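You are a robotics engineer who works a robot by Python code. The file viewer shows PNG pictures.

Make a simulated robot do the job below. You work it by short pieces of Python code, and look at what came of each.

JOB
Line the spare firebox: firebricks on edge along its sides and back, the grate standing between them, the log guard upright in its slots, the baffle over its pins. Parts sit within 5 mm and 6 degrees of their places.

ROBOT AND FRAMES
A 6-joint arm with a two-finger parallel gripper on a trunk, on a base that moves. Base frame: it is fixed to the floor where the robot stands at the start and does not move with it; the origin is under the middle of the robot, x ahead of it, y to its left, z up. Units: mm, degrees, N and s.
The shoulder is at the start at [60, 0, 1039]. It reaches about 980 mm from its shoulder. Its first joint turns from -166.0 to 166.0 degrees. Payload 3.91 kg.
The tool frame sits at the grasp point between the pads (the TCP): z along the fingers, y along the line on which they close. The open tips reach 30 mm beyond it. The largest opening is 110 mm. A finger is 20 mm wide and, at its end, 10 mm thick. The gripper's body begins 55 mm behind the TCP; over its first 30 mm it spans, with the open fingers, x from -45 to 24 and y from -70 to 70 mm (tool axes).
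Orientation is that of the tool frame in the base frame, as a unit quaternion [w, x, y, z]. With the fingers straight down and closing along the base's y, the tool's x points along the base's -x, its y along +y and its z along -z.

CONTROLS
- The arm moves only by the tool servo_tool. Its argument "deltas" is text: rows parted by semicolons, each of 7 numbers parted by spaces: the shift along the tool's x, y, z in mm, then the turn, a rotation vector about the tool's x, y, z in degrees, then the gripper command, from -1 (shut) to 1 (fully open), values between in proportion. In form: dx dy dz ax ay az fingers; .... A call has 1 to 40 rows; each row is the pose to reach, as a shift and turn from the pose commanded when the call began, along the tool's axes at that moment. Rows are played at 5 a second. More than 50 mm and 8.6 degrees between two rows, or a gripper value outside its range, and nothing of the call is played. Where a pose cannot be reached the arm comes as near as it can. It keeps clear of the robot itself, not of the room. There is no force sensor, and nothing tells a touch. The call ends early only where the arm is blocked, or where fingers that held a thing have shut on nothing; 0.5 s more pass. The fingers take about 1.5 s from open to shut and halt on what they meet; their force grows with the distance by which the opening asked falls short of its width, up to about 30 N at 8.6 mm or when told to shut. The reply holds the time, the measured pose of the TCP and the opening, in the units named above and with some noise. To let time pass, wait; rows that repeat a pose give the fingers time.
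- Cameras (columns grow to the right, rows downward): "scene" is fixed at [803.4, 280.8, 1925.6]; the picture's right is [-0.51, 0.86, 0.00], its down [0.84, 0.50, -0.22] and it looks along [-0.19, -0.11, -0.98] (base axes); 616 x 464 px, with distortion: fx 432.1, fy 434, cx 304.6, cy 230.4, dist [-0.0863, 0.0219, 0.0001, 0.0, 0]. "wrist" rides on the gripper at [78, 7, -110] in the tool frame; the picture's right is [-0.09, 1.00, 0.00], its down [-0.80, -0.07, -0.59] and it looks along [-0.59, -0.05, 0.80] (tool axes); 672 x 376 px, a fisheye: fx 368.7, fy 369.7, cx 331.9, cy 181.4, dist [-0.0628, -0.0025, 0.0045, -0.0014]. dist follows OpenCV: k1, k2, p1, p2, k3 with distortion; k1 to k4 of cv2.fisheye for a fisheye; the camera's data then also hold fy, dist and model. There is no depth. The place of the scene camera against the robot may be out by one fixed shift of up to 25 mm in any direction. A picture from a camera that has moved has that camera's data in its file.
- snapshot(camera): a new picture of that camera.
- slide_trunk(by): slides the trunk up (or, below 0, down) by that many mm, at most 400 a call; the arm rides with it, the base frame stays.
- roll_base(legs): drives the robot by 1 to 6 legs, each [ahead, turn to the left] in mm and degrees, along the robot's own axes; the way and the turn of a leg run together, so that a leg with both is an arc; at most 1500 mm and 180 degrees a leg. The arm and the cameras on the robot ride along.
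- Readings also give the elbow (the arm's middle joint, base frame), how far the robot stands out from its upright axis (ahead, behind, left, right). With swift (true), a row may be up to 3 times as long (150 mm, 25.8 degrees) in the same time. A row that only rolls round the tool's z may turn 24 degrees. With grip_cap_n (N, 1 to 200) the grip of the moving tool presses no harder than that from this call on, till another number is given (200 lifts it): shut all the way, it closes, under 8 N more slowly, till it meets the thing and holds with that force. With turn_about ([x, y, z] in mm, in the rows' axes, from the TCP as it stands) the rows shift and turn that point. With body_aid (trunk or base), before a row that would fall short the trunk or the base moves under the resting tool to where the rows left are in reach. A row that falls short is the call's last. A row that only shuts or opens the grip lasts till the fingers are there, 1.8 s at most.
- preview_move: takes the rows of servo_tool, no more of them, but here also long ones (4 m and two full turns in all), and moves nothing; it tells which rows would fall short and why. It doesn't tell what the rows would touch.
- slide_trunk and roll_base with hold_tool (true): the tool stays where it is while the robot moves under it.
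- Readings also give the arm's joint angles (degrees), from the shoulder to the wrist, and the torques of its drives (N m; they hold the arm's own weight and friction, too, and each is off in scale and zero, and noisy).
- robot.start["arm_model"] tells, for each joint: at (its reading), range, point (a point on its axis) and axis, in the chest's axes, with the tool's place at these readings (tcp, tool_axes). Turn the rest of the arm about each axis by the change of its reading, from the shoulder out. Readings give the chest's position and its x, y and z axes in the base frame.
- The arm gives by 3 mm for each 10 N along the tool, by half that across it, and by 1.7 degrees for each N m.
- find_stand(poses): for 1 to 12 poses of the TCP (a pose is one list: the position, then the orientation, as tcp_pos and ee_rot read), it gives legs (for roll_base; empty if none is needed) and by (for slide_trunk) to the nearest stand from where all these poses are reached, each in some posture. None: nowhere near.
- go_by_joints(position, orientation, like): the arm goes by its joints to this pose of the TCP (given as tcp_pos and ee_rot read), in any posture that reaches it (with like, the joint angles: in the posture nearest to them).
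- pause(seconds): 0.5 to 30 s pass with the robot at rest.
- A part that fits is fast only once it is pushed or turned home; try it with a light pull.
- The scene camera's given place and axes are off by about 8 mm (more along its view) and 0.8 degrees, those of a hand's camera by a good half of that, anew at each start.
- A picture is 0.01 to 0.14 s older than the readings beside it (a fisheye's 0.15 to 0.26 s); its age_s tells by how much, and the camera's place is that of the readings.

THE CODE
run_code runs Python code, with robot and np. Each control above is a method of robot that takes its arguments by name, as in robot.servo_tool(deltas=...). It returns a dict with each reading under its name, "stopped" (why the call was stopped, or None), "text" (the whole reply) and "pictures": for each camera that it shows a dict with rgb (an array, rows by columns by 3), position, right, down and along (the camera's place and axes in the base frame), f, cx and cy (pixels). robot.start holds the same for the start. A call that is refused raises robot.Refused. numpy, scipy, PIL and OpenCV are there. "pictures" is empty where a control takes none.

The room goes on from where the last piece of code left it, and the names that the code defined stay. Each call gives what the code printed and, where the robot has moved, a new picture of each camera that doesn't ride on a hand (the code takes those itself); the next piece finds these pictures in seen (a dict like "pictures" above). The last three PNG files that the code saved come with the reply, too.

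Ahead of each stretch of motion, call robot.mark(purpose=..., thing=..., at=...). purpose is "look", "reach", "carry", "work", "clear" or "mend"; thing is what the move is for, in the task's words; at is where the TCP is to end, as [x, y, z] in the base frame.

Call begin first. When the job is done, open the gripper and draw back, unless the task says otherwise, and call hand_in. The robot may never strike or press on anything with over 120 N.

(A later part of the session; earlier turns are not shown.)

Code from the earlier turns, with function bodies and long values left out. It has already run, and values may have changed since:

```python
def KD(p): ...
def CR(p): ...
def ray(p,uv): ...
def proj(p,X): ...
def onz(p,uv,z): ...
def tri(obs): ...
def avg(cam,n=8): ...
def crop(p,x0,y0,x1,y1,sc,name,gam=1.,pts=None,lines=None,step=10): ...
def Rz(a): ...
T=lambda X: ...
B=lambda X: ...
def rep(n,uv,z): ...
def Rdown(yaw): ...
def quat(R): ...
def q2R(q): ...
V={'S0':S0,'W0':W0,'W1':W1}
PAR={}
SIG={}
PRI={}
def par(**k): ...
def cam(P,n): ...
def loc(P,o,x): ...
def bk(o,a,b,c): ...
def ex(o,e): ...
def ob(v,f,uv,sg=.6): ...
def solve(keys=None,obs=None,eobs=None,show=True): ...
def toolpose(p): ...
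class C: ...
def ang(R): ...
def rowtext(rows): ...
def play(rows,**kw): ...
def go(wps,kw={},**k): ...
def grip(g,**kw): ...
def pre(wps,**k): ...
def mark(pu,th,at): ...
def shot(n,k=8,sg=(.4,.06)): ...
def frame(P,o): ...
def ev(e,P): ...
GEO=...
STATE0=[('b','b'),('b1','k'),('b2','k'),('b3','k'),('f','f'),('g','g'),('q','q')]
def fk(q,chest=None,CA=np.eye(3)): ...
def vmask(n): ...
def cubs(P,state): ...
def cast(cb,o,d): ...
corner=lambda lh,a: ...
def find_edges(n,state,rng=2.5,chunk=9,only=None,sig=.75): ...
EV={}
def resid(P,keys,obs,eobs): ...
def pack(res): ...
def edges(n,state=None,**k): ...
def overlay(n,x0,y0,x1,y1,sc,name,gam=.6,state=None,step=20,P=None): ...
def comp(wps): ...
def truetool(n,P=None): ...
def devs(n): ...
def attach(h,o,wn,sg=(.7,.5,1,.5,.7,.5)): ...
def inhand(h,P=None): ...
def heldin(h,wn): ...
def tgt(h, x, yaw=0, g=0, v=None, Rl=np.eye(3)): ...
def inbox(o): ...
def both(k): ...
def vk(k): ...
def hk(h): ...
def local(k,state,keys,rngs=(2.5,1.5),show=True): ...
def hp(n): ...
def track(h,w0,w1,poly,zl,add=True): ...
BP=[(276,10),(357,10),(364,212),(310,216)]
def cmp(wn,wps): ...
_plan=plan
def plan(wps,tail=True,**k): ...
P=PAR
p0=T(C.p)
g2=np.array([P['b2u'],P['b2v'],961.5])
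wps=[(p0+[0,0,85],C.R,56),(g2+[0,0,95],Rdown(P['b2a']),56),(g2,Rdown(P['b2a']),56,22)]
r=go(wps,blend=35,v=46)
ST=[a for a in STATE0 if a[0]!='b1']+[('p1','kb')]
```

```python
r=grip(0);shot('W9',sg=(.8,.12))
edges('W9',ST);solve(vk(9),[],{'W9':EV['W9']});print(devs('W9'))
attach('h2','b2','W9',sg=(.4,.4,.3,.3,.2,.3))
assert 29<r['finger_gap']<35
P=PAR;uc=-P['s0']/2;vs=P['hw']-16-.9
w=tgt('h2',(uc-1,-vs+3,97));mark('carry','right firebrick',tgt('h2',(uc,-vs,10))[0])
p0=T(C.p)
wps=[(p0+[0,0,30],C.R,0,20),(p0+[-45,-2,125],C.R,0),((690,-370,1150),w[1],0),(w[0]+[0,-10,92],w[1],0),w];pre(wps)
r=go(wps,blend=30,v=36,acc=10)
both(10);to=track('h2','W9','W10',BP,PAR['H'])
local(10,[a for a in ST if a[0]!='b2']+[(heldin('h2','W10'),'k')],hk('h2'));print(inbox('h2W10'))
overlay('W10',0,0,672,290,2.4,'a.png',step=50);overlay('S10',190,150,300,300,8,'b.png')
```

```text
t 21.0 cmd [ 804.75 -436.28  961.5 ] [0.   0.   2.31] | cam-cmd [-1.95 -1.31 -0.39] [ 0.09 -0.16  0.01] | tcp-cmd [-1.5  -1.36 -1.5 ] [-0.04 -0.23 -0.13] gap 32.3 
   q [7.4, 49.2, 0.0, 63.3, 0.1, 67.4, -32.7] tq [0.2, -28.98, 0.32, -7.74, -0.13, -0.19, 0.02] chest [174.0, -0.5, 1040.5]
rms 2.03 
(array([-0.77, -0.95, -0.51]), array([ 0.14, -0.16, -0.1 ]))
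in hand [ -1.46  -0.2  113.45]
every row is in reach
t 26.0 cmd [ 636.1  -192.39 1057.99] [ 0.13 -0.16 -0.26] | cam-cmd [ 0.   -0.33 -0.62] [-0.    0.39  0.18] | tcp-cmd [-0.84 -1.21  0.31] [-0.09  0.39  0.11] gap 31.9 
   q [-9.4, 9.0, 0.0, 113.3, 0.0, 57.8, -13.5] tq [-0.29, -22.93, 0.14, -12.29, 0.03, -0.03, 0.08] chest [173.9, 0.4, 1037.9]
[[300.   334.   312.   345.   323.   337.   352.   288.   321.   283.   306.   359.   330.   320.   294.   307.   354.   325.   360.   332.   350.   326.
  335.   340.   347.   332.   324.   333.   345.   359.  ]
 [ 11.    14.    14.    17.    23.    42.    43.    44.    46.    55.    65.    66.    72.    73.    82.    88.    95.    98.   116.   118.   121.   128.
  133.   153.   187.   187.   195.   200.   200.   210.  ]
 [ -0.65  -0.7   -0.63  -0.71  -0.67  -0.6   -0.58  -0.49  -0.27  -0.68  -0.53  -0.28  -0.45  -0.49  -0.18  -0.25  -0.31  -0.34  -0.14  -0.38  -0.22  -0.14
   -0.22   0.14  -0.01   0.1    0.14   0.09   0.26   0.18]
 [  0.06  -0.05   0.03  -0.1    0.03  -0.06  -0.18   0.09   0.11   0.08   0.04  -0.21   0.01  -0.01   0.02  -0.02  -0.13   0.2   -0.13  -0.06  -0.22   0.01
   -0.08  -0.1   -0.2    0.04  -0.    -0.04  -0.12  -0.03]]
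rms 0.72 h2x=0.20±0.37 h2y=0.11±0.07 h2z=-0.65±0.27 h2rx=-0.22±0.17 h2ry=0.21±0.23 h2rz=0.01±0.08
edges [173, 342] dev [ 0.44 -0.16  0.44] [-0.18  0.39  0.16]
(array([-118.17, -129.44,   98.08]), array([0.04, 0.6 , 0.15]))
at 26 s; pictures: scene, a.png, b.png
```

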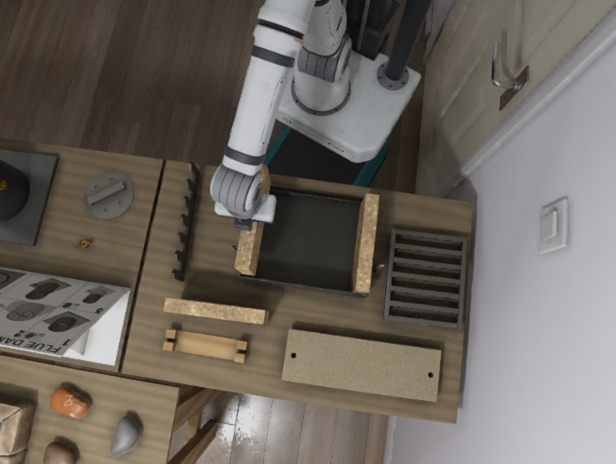

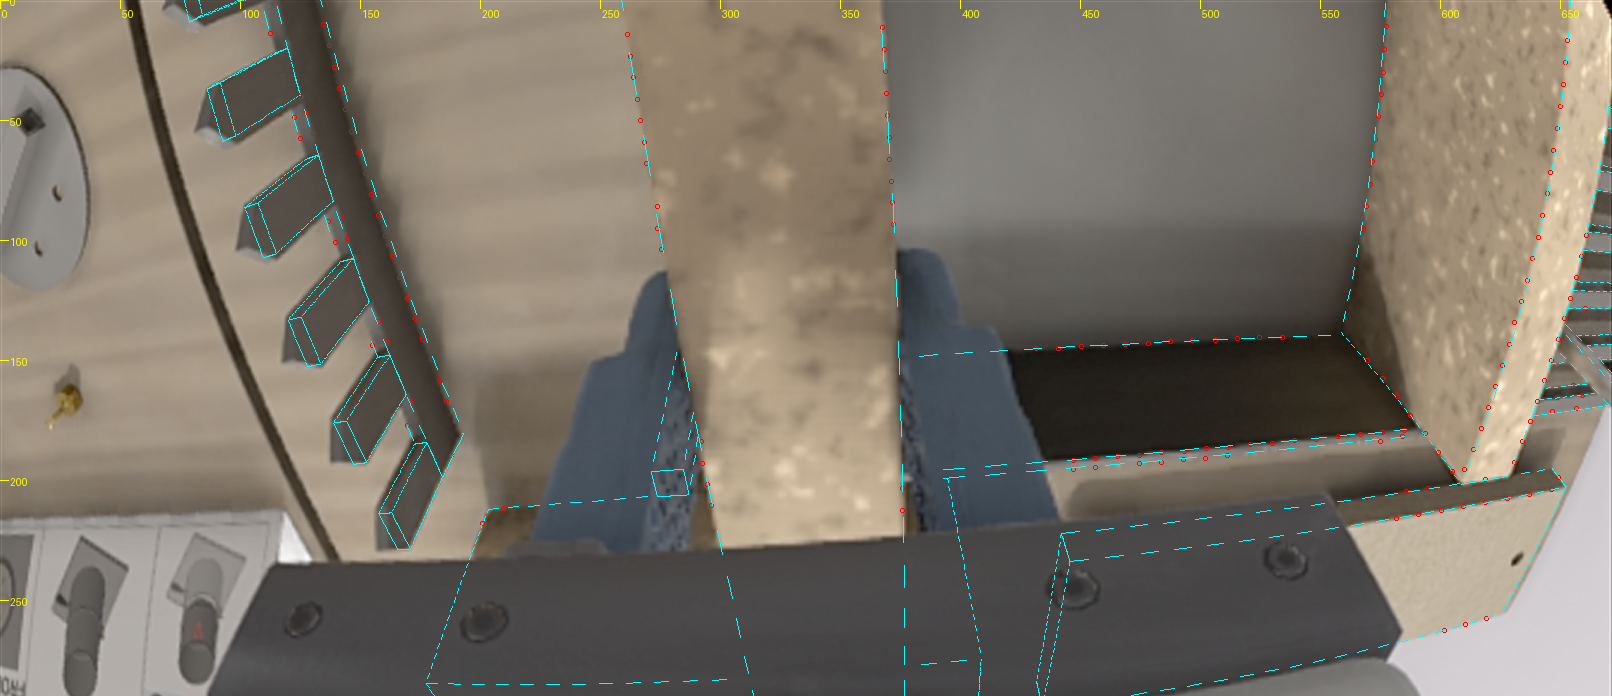

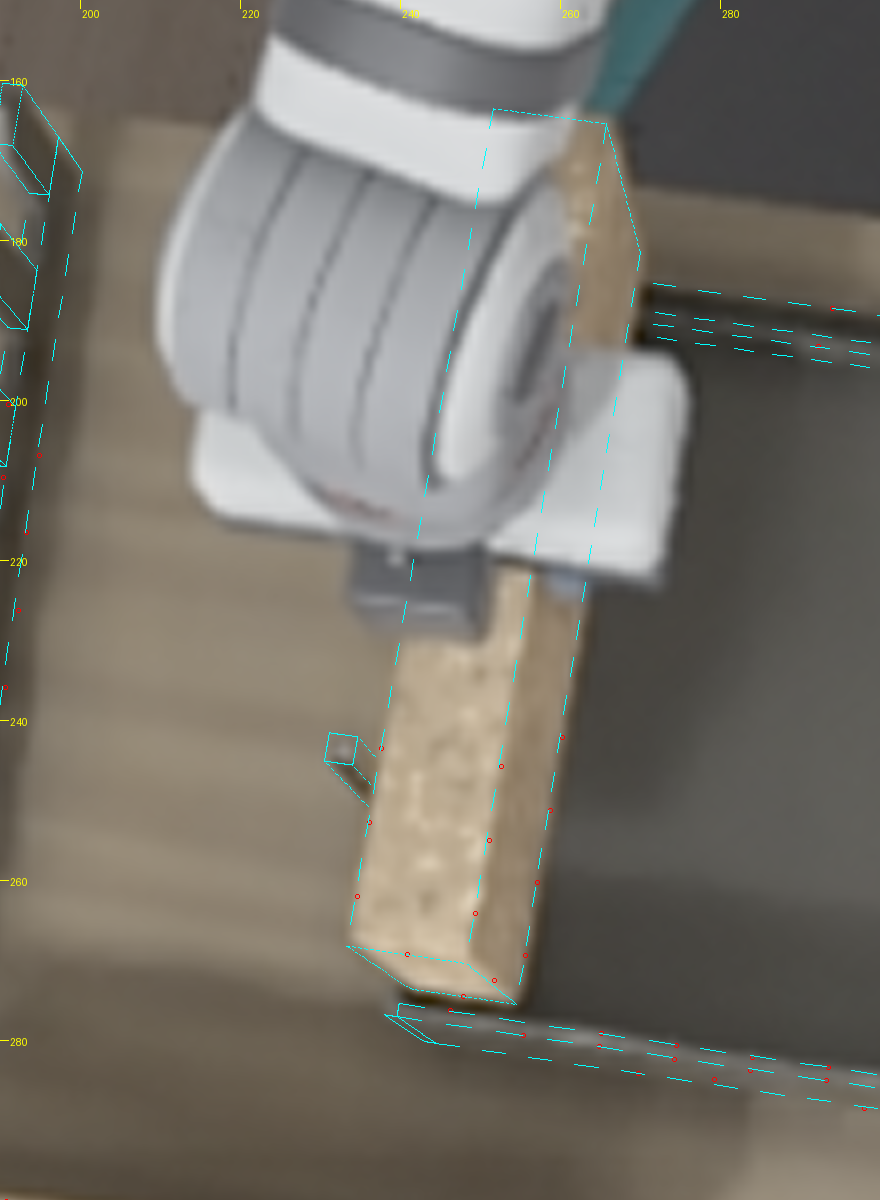

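```python
EV.pop('W9',None)
_vm=vmask
def vmask(n):
    m=_vm(n)
    for x0,y0,x1,y1 in V[n].get('free',[]): m[y0:y1,x0:x1]=False
    for x0,y0,x1,y1 in V[n].get('hide',[]): m[y0:y1,x0:x1]=True
    return m
print(V['S10']['rgb'][160:170,260:269].mean(2).round())
print(proj(cam(PAR,'S10'),[frame(PAR,'h2W10')[0]+frame(PAR,'h2W10')[1]@[-P['L']/2,y,P['H']] for y in(8,12,15.6)]))
solve(show=False);print(inbox('h2W10'),[round(PAR[k],2) for k in hk('h2')],devs('W10'),PAR['L'],PAR['s0'])
overlay('S10',250,155,280,195,24,'b.png',step=5)
```

```text
[[ 57.  62.  62.  63.  60.  46.  44.  44.  43.]
 [ 59.  62.  63.  64.  56.  46.  47.  48.  49.]
 [ 59.  65.  67.  61.  48.  46.  48.  49.  45.]
 [ 69.  88.  81.  54.  44.  46.  48.  45.  37.]
 [105. 124.  92.  60.  54.  53.  50.  39.  29.]
 [129. 131.  95.  79.  76.  76.  66.  41.  26.]
 [130. 121.  91.  80.  77.  75.  70.  43.  26.]
 [132. 108.  87.  82.  78.  72.  73.  51.  28.]
 [127. 101.  86.  84.  79.  72.  78.  65.  35.]
 [112.  92.  86.  86.  81.  75.  82.  78.  38.]]
[[262.39 165.02]
 [264.2  165.27]
 [265.84 165.48]]
(array([-118.28, -129.36,   97.72]), array([-0.03,  0.49,  0.1 ])) [0.12, 0.05, -0.56, -0.13, 0.16, 0.06] (array([ 0.18,  0.01, -0.06]), array([-0.15,  0.33,  0.17])) 228.95579062890192 232.6711501729321
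at 26 s; pictures: b.png
```

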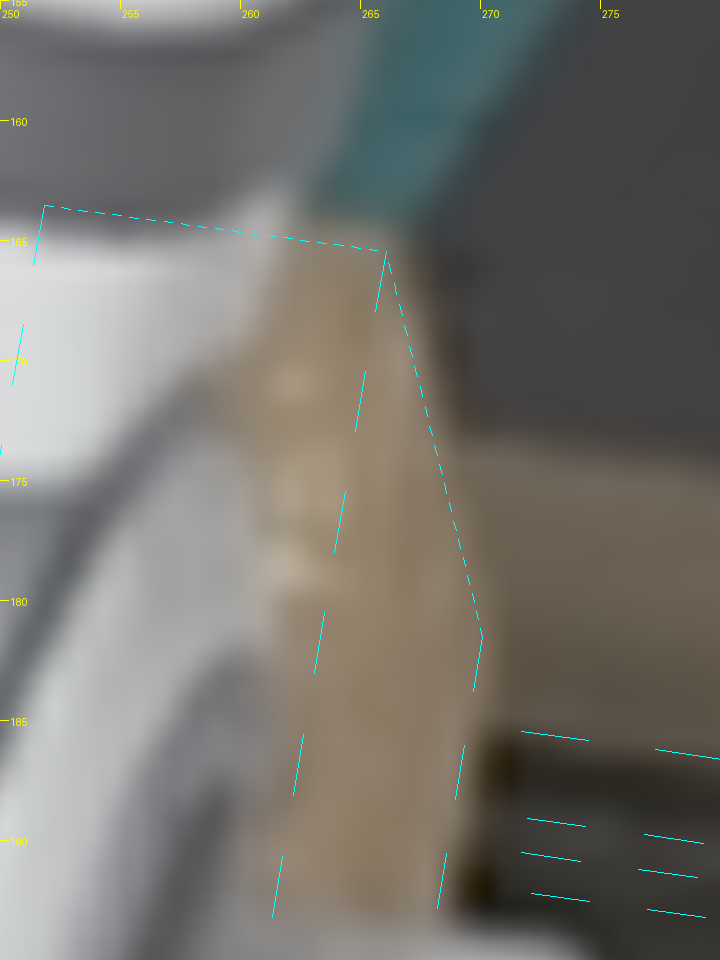

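```python
P=PAR;uc=-P['s0']/2+.3;vs=P['hw']-16-.9
r=go(cmp('W10',[tgt('h2',(uc-.8,-vs+2,76)),tgt('h2',(uc,-vs+1.5,66)),tgt('h2',(uc,-vs,8.8))]),v=12,acc=5,blend=4)
both(11);to=track('h2','W10','W11',BP,PAR['H'])
local(11,[a for a in ST if a[0]!='b2']+[(heldin('h2','W11'),'k')],[]);print(inbox('h2W11'))
overlay('S11',190,150,300,300,8,'b.png')
```

```text
t 28.4 cmd [ 637.37 -195.5   969.06] [ 0.15 -0.65 -0.36] | cam-cmd [-1.42 -0.8   1.46] [-0.08  0.48  0.  ] | tcp-cmd [-0.06 -0.93  1.04] [-0.2   0.42 -0.05] gap 31.9 
   q [-9.0, 16.1, 0.0, 119.3, 0.1, 44.4, -13.8] tq [0.29, -22.27, 0.1, -8.5, -0.21, -0.19, 0.36] chest [174.0, 0.5, 1038.0]
[[333.   299.   311.   345.   333.   336.   351.   288.   320.   308.   305.   359.   329.   319.   354.   360.   312.   316.   313.   332.   322.   363.
  309.   348.   332.   324.   333.   345.   309.   359.  ]
 [ 12.    12.    13.    17.    22.    42.    43.    44.    46.    55.    65.    66.    73.    73.    95.   116.   137.   148.   168.   173.   174.   176.
  184.   187.   188.   195.   200.   200.   207.   210.  ]
 [ -0.01  -0.05  -0.07   0.01   0.04  -0.03  -0.03  -0.05  -0.1    0.01   0.02   0.05   0.01   0.    -0.01  -0.05   0.    -0.17   0.07   0.03   0.05  -0.04
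    0.02   0.04   0.03   0.03   0.03  -0.01  -0.08  -0.02]
 [  0.17   0.14   0.19   0.17   0.19   0.23   0.17   0.21   0.15   0.15   0.21   0.15   0.19   0.17   0.13   0.12   0.1    0.15   0.09   0.03   0.1    0.07
    0.04   0.05   0.05   0.03   0.02   0.01   0.06  -0.02]]
rms 0.56 
edges [130, 350] dev [-0.83 -0.34  2.03] [-0.2   0.46  0.31]
(array([-117.31, -132.86,   10.88]), array([-0.05,  0.14,  0.14]))
at 28 s; pictures: scene, b.png
```

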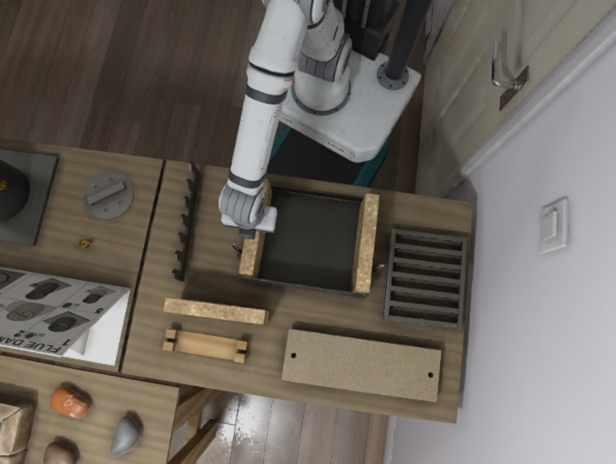

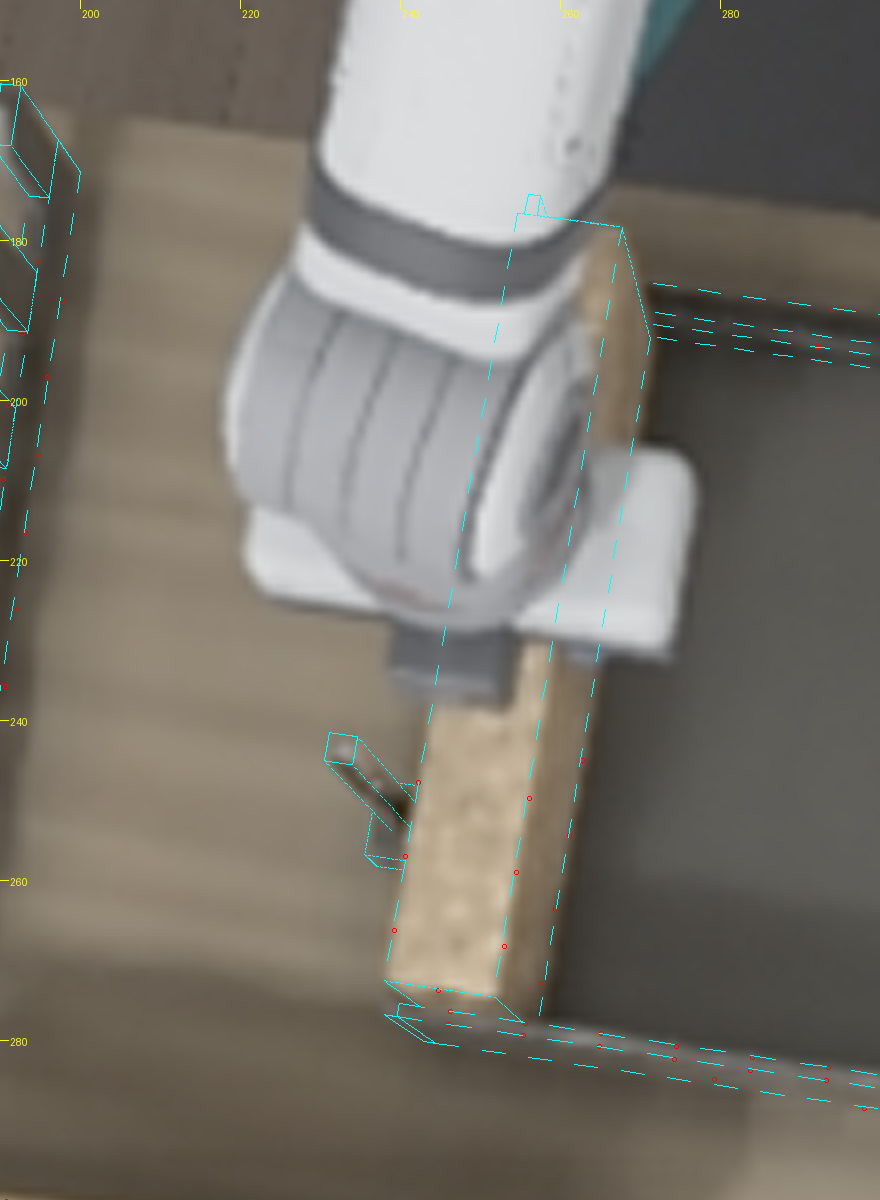

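```python
mark('clear','right firebrick',T(C.p)+[0,0,85])
r=play([(C.p+[0,0,1],C.R,56)])
assert r['finger_gap']>50
P=PAR;p0=T(C.p);g3=np.array([P['b3u'],P['b3v'],961.])
mark('reach','back firebrick',g3)
wps=[(p0+[0,0,80],C.R,56),(g3+[0,0,85],Rdown(P['b3a']),56),(g3,Rdown(P['b3a']),56,22)]
pre(wps);r=go(wps,blend=25,v=42,w=8)
both(12)
ST=[a for a in ST if a[0]!='b2']+[('p2','kb')]
for k in('p2u','p2v'): PRI[k]=PAR[k]=T(frame(PAR,'h2W11')[0])['uv'.index(k[-1])]
local(12,ST,['p2u','p2v','p2a']);solve();print(inbox('p1'),inbox('p2'),devs('W12'))
overlay('W12',0,0,672,290,2.4,'a.png',step=50);overlay('S12',220,150,480,330,6,'b.png')
```

```text
t 29.8 cmd [ 637.37 -195.5   970.06] [ 0.15 -0.65 -0.36] | cam-cmd [ 1.05 -0.28 -2.04] [ 0.07 -0.04  0.08] | tcp-cmd [ 0.72 -1.91 -0.36] [ 0.04 -0.09 -0.04] gap 55.6 
   q [-8.9, 16.3, 0.0, 119.4, 0.4, 43.7, -14.0] tq [0.05, -16.32, 0.23, -6.21, 0.04, 0.02, 0.03] chest [173.4, 0.3, 1037.9]
every row is in reach
t 34.2 cmd [ 843.91 -254.66  961.  ] [ 0.    0.   91.26] | cam-cmd [-0.59 -0.2  -0.5 ] [0.01 0.09 0.18] | tcp-cmd [-0.21 -1.46 -0.5 ] [-0.06  0.09 -0.02] gap 55.6 
   q [-8.3, 43.9, 0.0, 73.2, 0.0, 62.9, -106.0] tq [0.1, -27.55, 0.17, -7.27, 0.04, -0.06, 0.03] chest [173.4, 0.3, 1037.9]
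rms 0.59 p2u=638.39±0.87 p2v=-195.90±0.27 p2a=-0.18±0.24
edges [53, 322] dev [-0.88  0.04 -0.93] [-0.06  0.46  0.48]
rms 0.53 wpx=-2.89±0.26 wrx=-0.34±0.05 spx=-12.68±1.26 srx=-0.65±0.07 wpy=0.34±0.21 wry=-0.17±0.06 spy=1.49±1.04 sry=0.06±0.05 wpz=0.78±0.38 wrz=0.13±0.06 spz=19.46±1.38 srz=-0.07±0.07 zt=847.46±0.42 bu=755.75±0.41 bv=-63.76±0.38 ba=-0.28±0.07 hw=149.31±0.20 wt=3.85±0.06 ft=9.45±0.15 wh=84.24±0.18 df=250.89±0.36 pu=61.10±0.80 ph=165.69±0.59 pz=156.68±1.20 L=228.90±0.33 Wd=31.37±0.07 H=113.02±0.19 b1u=607.59±0.42 b1v=-308.92±0.34 b1a=2.68±0.08 b2u=805.64±0.54 b2v=-437.35±0.47 b2a=2.16±0.10 b3u=843.63±0.47 b3v=-254.82±0.41 b3a=91.19±0.08 gu=691.03±0.59 gv=237.47±0.67 ga=0.70±0.07 gL=227.81±0.32 gW=195.30±0.30 gH=25.22±0.23 fu=921.07±0.64 fv=101.71±0.59 fa=-0.25±0.08 fL=371.22±0.53 fW=120.10±0.20 fH=32.70±0.23 fT=19.60±0.19 s0=232.68±0.34 st=3.90±0.18 sf=4.46±0.27 sl=21.18±0.30 sh=64.73±0.43 sz=24.57±0.43 tipw=9.19±0.18 tipz=30.77±0.47 biasW=-0.03±0.02 biasS=0.12±0.01 qu=636.02±0.56 qv=-377.71±0.39 qa=2.50±0.08 qL=293.64±0.80 qT=6.68±0.08 qB=30.01±0.24 qH=80.00±15.00 qw=20.00±4.00 gb=11.23±0.05 gt=10.22±0.09 h1x=-0.06±0.12 h1y=-0.09±0.15 h1z=0.09±0.12 h1rx=0.16±0.16 h1ry=0.08±0.11 h1rz=0.05±0.09 p1u=639.87±0.48 p1v=69.80±0.49 p1a=0.28±0.10 p2u=638.23±0.91 p2v=-196.03±0.42 p2a=-0.19±0.25 p3u=737.78±2.00 p3v=-63.84±2.00 p3a=89.80±1.00 h2x=0.10±0.34 h2y=0.05±0.15 h2z=-0.54±0.27 h2rx=-0.04±0.14 h2ry=0.24±0.22 h2rz=0.02±0.09
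(array([-116.52,  133.  ,    0.  ]), array([0.  , 0.  , 0.55])) (array([-116.88, -132.84,    0.  ]), array([0.  , 0.  , 0.08])) (array([-1.17, -0.12, -0.95]), array([-0.05,  0.39,  0.42]))
at 34 s; pictures: scene, a.png, b.png
```

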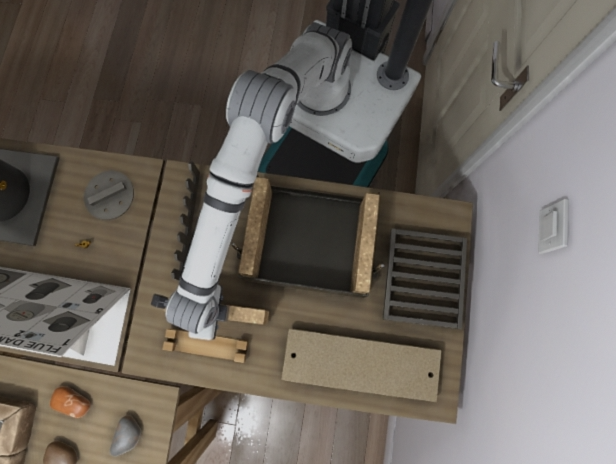

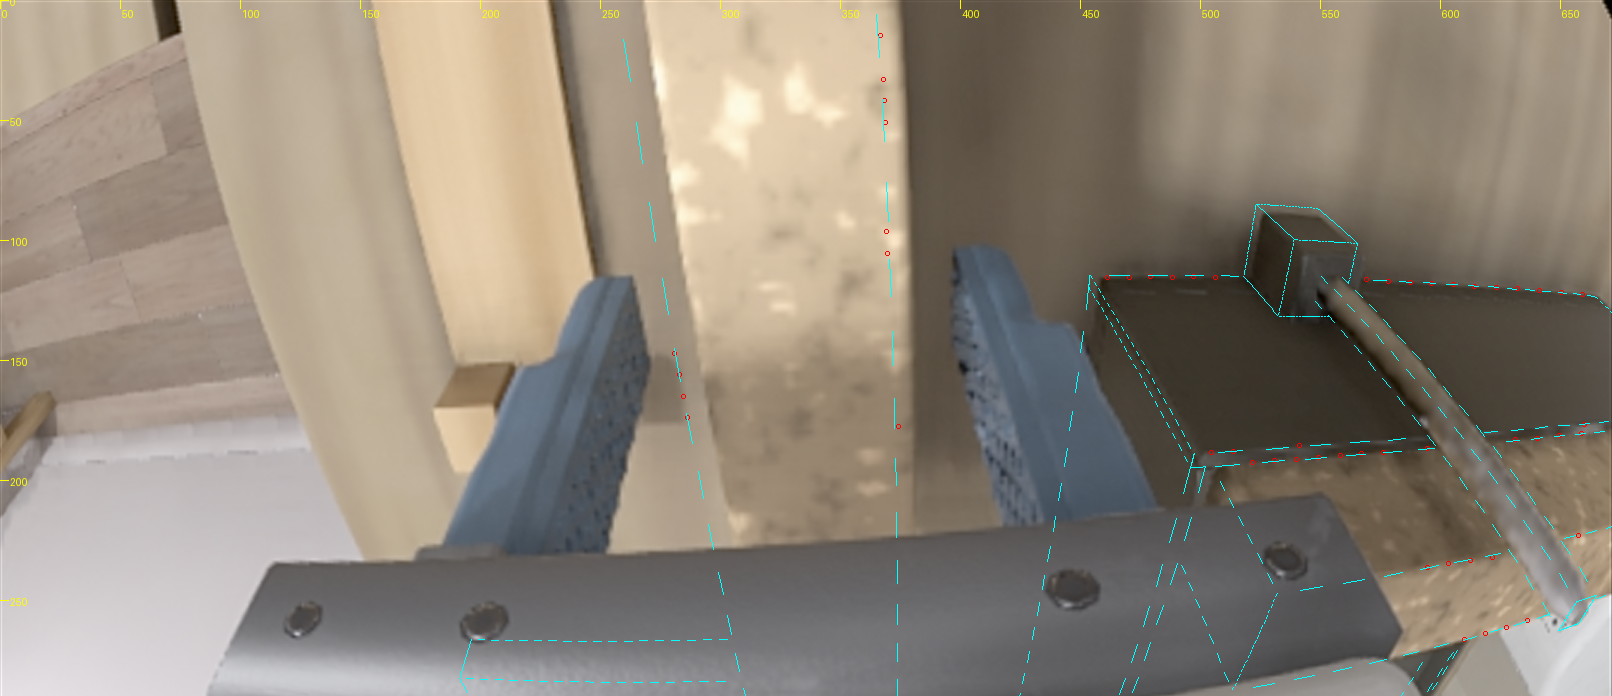

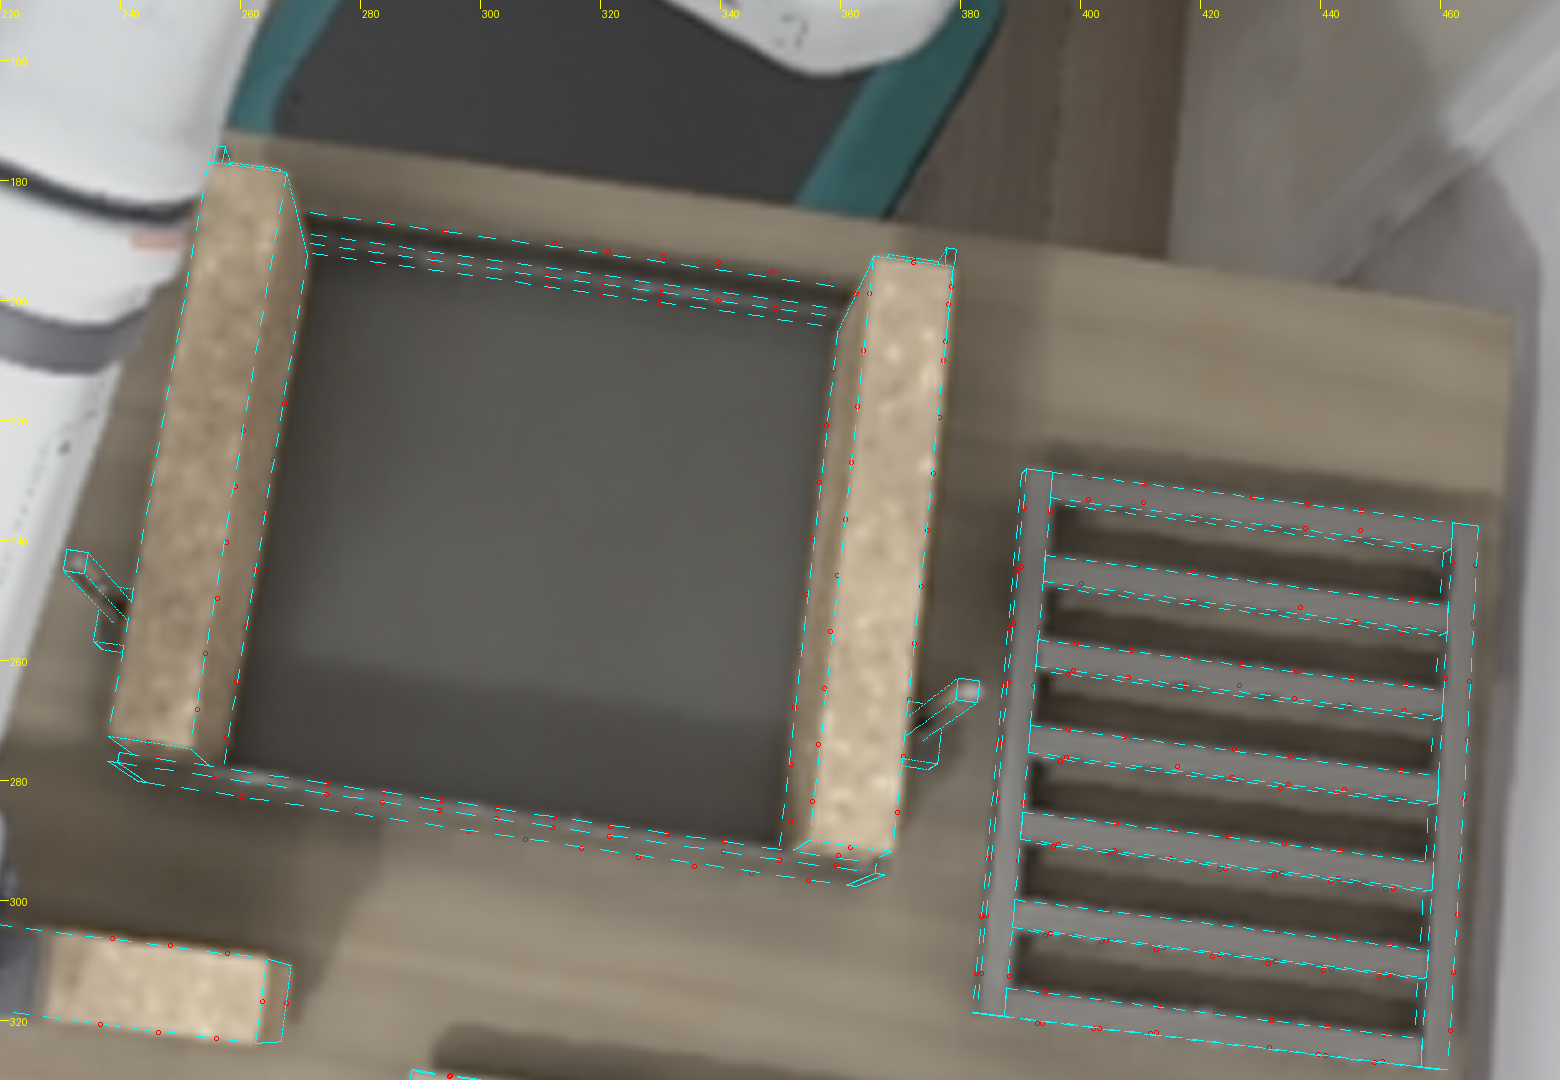

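```python
for k in vk(12): PAR[k]=0
PAR['W12px']=1.5;PAR['W12py']=.6
for rg in(5,3,1.5):
    edges('W12',rng=rg);solve(vk(12)+['b3u','b3a'],[],{'W12':EV['W12']},show=False)
solve();print(devs('W12'));edges('W12',rng=1.5)
p,R=truetool('W12');t,Ro=frame(PAR,'b3');print(R.T@(t-p),ang(R))
overlay('W12',0,0,672,290,2.4,'a.png',step=50)
```

```text
rms 0.52 wpx=-2.78±0.27 wrx=-0.35±0.05 spx=-13.24±1.26 srx=-0.66±0.07 wpy=0.37±0.21 wry=-0.18±0.06 spy=1.45±1.05 sry=0.05±0.05 wpz=0.93±0.40 wrz=0.12±0.06 spz=18.70±1.50 srz=-0.08±0.07 zt=847.03±0.44 bu=755.41±0.47 bv=-63.65±0.39 ba=-0.25±0.07 hw=149.23±0.21 wt=3.86±0.06 ft=9.64±0.14 wh=84.36±0.18 df=250.74±0.38 pu=61.06±0.80 ph=165.61±0.60 pz=156.82±1.21 L=228.77±0.35 Wd=31.30±0.07 H=113.10±0.20 b1u=607.41±0.44 b1v=-308.77±0.34 b1a=2.69±0.08 b2u=805.40±0.59 b2v=-437.10±0.49 b2a=2.18±0.10 b3u=843.28±0.54 b3v=-254.61±0.41 b3a=91.22±0.08 gu=690.66±0.62 gv=237.39±0.71 ga=0.71±0.07 gL=227.68±0.35 gW=195.20±0.32 gH=25.39±0.23 fu=920.62±0.71 fv=101.77±0.61 fa=-0.23±0.08 fL=371.04±0.57 fW=120.03±0.21 fH=32.83±0.23 fT=19.59±0.19 s0=232.56±0.36 st=3.92±0.18 sf=4.43±0.27 sl=21.19±0.30 sh=64.91±0.43 sz=24.88±0.42 tipw=9.20±0.19 tipz=31.01±0.51 biasW=-0.03±0.02 biasS=0.13±0.01 qu=635.87±0.58 qv=-377.56±0.40 qa=2.52±0.08 qL=293.53±0.82 qT=6.68±0.08 qB=30.03±0.24 qH=80.00±15.00 qw=20.00±4.00 gb=11.22±0.05 gt=10.21±0.09 h1x=-0.06±0.12 h1y=-0.08±0.15 h1z=0.08±0.12 h1rx=0.18±0.16 h1ry=0.08±0.11 h1rz=0.05±0.09 p1u=639.53±0.50 p1v=69.79±0.52 p1a=0.29±0.10 p2u=638.06±0.91 p2v=-195.66±0.41 p2a=-0.25±0.25 p3u=737.78±2.00 p3v=-63.84±2.00 p3a=89.80±1.00 h2x=0.15±0.35 h2y=0.06±0.15 h2z=-0.55±0.28 h2rx=-0.02±0.14 h2ry=0.24±0.22 h2rz=0.01±0.09
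(array([ 1.41, -1.3 ,  0.89]), array([-0.04,  0.08,  0.21]))
[ -1.47   1.85 114.86] [-0.04  0.08 91.47]
at 34 s; pictures: a.png
```

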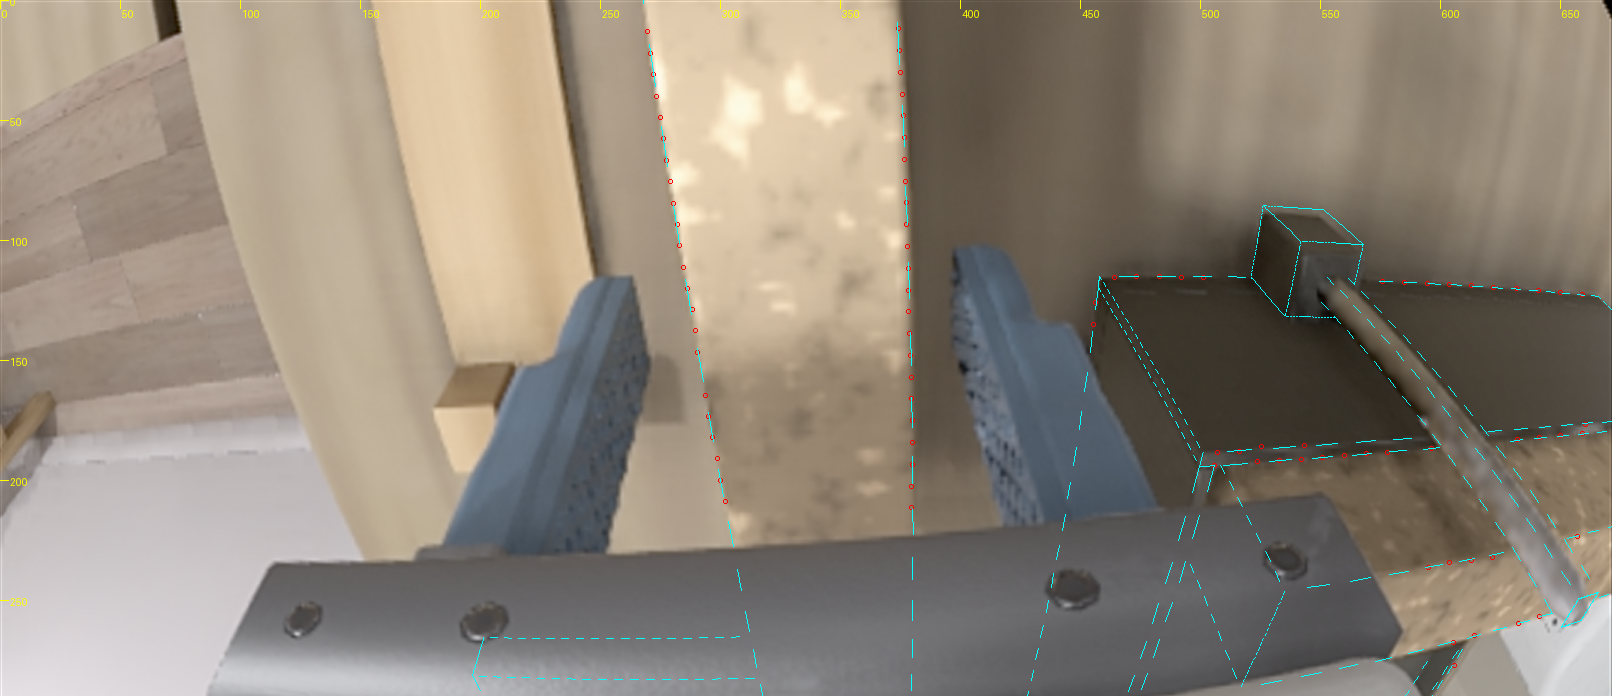

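```python
pn=C.p+C.R@[-1,1.3,0]
r=play([(pn,C.R,50),(pn,C.R,0)]);shot('W13',sg=(.8,.12))
assert 29<r['finger_gap']<35
for rg in(4,2): edges('W13',ST,rng=rg);solve(vk(13),[],{'W13':EV['W13']})
print(devs('W13'))
attach('h3','b3','W13',sg=(.5,.4,.4,.3,.2,.3));EV.pop('W13')
P=PAR
w=tgt('h3',(-20,0.3,136),90);mark('carry','back firebrick',tgt('h3',(-17,0,10),90)[0])
p0=T(C.p)
wps=[(p0+[0,0,30],C.R,0,20),(p0+[-10,0,160],C.R,0),(w[0]+[15,-10,25],w[1],0),w];pre(wps)
r=go(wps,blend=22,v=34,acc=10)
both(14);to=track('h3','W13','W14',BP,PAR['H'])
ST=[a for a in ST if a[0]!='b3']
local(14,ST+[(heldin('h3','W14'),'k')],hk('h3')+['p2u','p2v','p2a'],rngs=(4,2.5,1.5));print(inbox('h3W14'),inbox('p2'))
overlay('W14',0,0,672,290,2.4,'a.png',step=50);overlay('S14',220,210,400,320,8,'b.png')
```

```text
t 35.1 cmd [ 842.58 -253.69  961.  ] [ 0.    0.   91.26] | cam-cmd [-1.82  0.36 -0.52] [-0.08  0.08  0.06] | tcp-cmd [-0.15 -1.57 -0.9 ] [ 0.    0.   -0.08] gap 32.2 
   q [-8.3, 43.5, 0.0, 74.0, 0.0, 62.5, -105.9] tq [0.2, -28.42, 0.22, -8.67, -0.15, -0.22, 0.04] chest [173.4, 0.4, 1037.9]
rms 0.65 
rms 0.85 
(array([-0.18, -1.5 , -0.81]), array([-0.11, -0.07,  0.1 ]))
in hand [ -0.77  -0.76 113.15]
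every row is in reach
t 39.3 cmd [ 734.52  -63.81 1096.19] [-0.11 -0.07 89.89] | cam-cmd [-0.31 -0.88  0.31] [0.06 0.32 0.09] | tcp-cmd [-1.06 -1.57 -1.69] [-0.05  0.1  -0.04] gap 32.2 
   q [-25.9, 18.5, 0.0, 93.8, -0.1, 67.8, -86.9] tq [-0.2, -28.55, 0.24, -13.39, -0.08, 0.0, 0.06] chest [174.3, 0.7, 1037.9]
[[309.   324.   295.   358.   307.   322.   358.   308.   337.   290.   347.   301.   315.   329.   291.   347.   325.   313.   332.   358.   347.   351.
  313.   338.   313.   352.   363.   364.   353.   334.  ]
 [ 20.    28.    32.    36.    40.    45.    48.    50.    51.    58.    66.    66.    83.    85.    90.    95.    97.    98.   105.   112.   117.   127.
  129.   132.   186.   191.   191.   205.   205.   208.  ]
 [ -0.34  -0.25  -0.36  -0.28  -0.35  -0.23  -0.28  -0.4   -0.28  -0.3   -0.18  -0.24  -0.26  -0.16   0.    -0.17  -0.1   -0.23  -0.11  -0.22  -0.06  -0.
   -0.01  -0.06   0.11   0.17  -0.03  -0.09   0.33   0.01]
 [  0.09  -0.06   0.01   0.07   0.14   0.13  -0.04   0.14   0.01   0.03  -0.03   0.03   0.14  -0.01   0.06  -0.11   0.02   0.01   0.06  -0.     0.14   0.19
    0.04   0.15   0.25  -0.09  -0.1    0.01  -0.03   0.03]]
rms 0.46 h3x=-0.19±0.40 h3y=0.64±0.10 h3z=0.08±0.25 h3rx=0.09±0.23 h3ry=-0.14±0.21 h3rz=-0.17±0.12 p2u=638.39±0.87 p2v=-195.79±0.54 p2a=-0.60±0.49
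edges [182, 283] dev [ 0.59 -1.75 -0.21] [-0.09  0.03 -0.09]
(array([-19.94,  -1.18, 135.71]), array([ 0.06, -0.06, 90.08])) (array([-116.44, -132.65,    0.  ]), array([ 0.  ,  0.  , -0.35]))
at 39 s; pictures: scene, a.png, b.png
```

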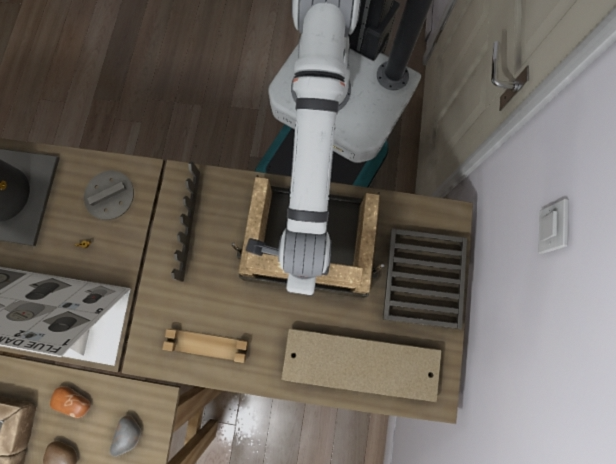

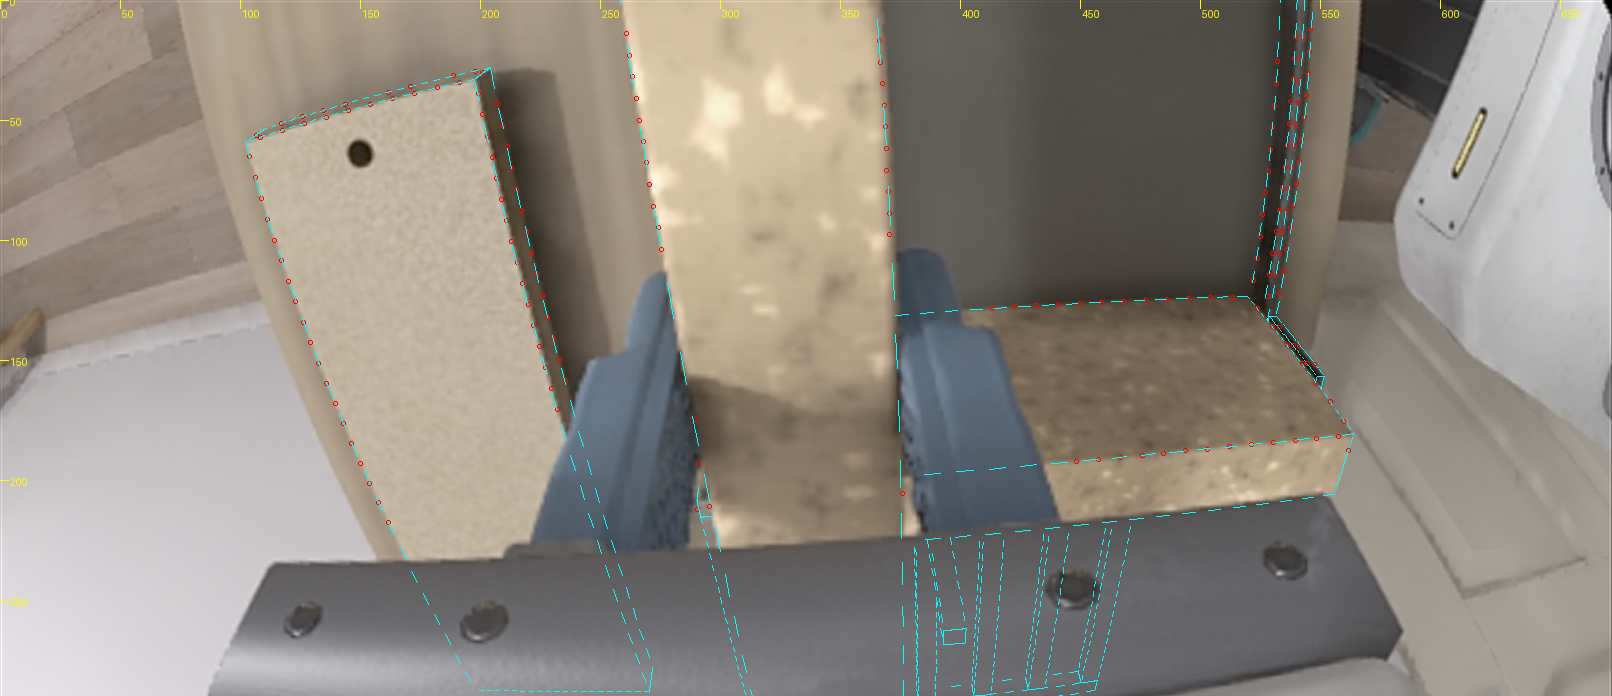

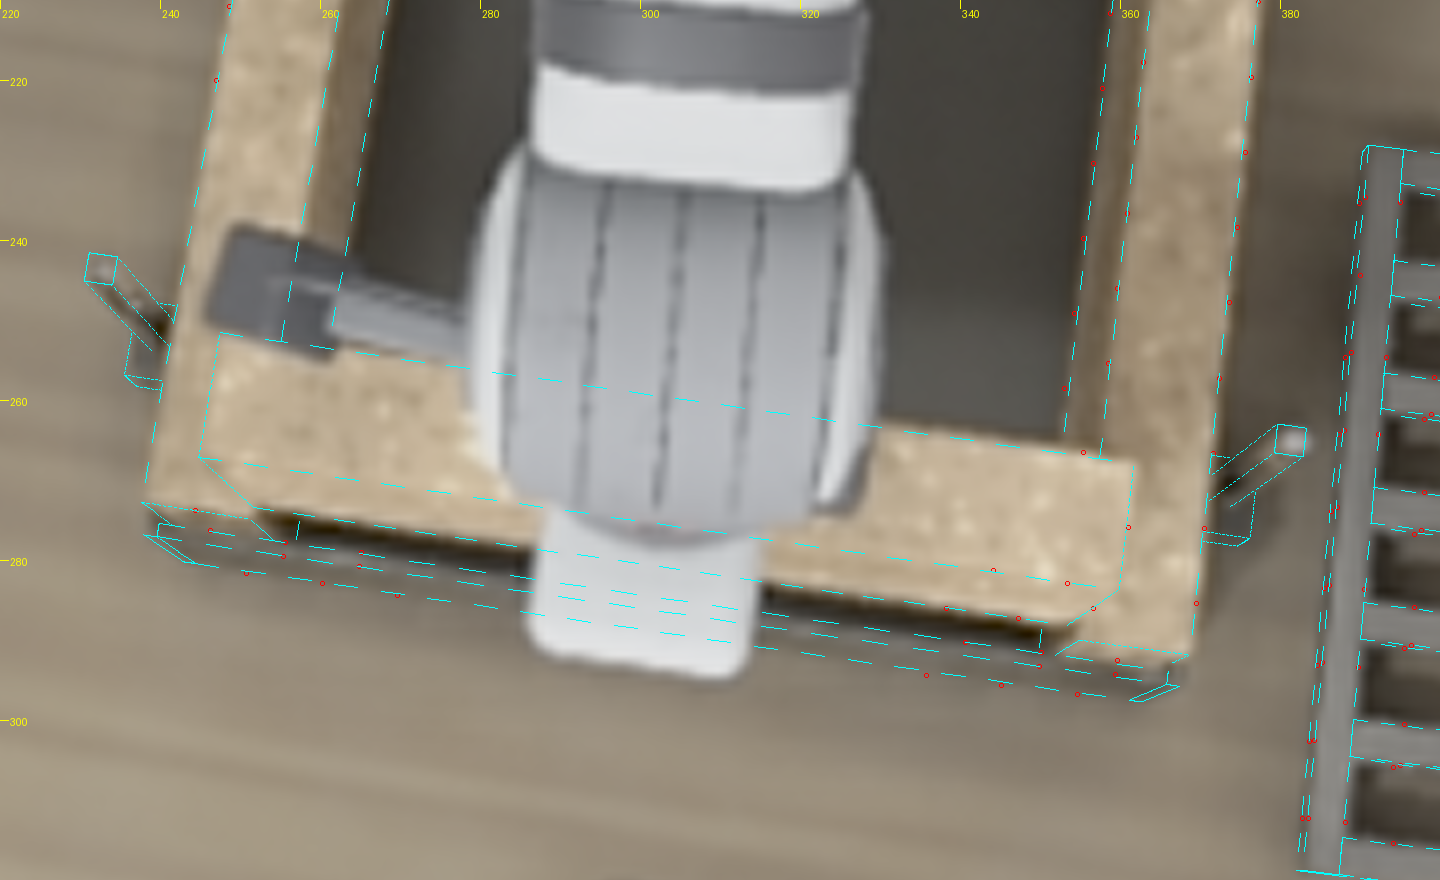

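```python
ob('W14',ex('f','(0,-ph,fH)'),(149.9,63.8),.4);ob('W10',ex('f','(0,ph,fH)'),(632.2,232.8),.5)
solve(show=False);print(inbox('h3W14'),inbox('p1'),inbox('p2'))
r=go(cmp('W14',[tgt('h3',(-19.5,.2,126),90),tgt('h3',(-18.8,.2,78),90),tgt('h3',(-16.9,.1,8.8),90)]),v=14,acc=5,blend=4)
both(15);to=track('h3','W14','W15',BP,PAR['H'])
local(15,ST+[(heldin('h3','W15'),'k')],[],rngs=(4,2.5,1.5));print(inbox('h3W15'))
overlay('W15',0,0,672,290,2.4,'a.png',step=50);overlay('S15',220,210,400,320,8,'b.png');crop(V['W15'],0,0,260,260,5,'c.png',0.45,step=20)
```

```text
(array([-19.91,  -1.14, 135.71]), array([ 0.06, -0.04, 90.05])) (array([-116.51,  132.96,    0.  ]), array([0. , 0. , 0.5])) (array([-116.54, -132.45,    0.  ]), array([ 0.  ,  0.  , -0.06]))
t 42.1 cmd [737.62 -62.46 969.27] [-0.18 -0.02 89.83] | cam-cmd [-0.23 -1.51  1.22] [0.11 0.16 0.06] | tcp-cmd [ 0.14 -1.49  0.53] [0.11 0.12 0.01] gap 32.2 
   q [-26.0, 26.5, 0.0, 102.8, 0.0, 50.8, -86.8] tq [-0.61, -28.72, 0.25, -10.4, 0.0, -0.07, 0.11] chest [174.1, 0.6, 1038.0]
[[309.   323.   295.   358.   307.   358.   329.   342.   307.   289.   301.   315.   329.   291.   347.   324.   313.   360.   333.   346.   308.   350.
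  313.   338.   357.   335.   341.   313.   352.   340.  ]
 [ 20.    29.    32.    36.    40.    48.    48.    48.    50.    58.    65.    83.    85.    91.    95.    97.    98.   104.   105.   116.   119.   127.
  129.   133.   142.   149.   157.   189.   191.   202.  ]
 [ -0.09  -0.09   0.03  -0.14  -0.01  -0.11  -0.05  -0.1    0.02   0.03  -0.07  -0.04  -0.08  -0.09  -0.06  -0.13  -0.03  -0.01  -0.1   -0.    -0.01  -0.03
   -0.07  -0.07  -0.05  -0.06  -0.07   0.01   0.01   0.09]
 [ -0.1   -0.    -0.    -0.17  -0.1   -0.16  -0.16  -0.11  -0.2   -0.08  -0.12  -0.13  -0.11  -0.11  -0.13  -0.1   -0.12  -0.09  -0.12  -0.12  -0.12  -0.09
   -0.08  -0.14  -0.06  -0.2   -0.04  -0.11  -0.04  -0.  ]]
rms 0.45 
edges [185, 287] dev [ 0.4  -1.35  0.92] [-0.11  0.17  0.08]
(array([-17.25,   0.29,   9.85]), array([-0.05,  0.11, 90.16]))
at 42 s; pictures: scene, a.png, b.png, c.png
```

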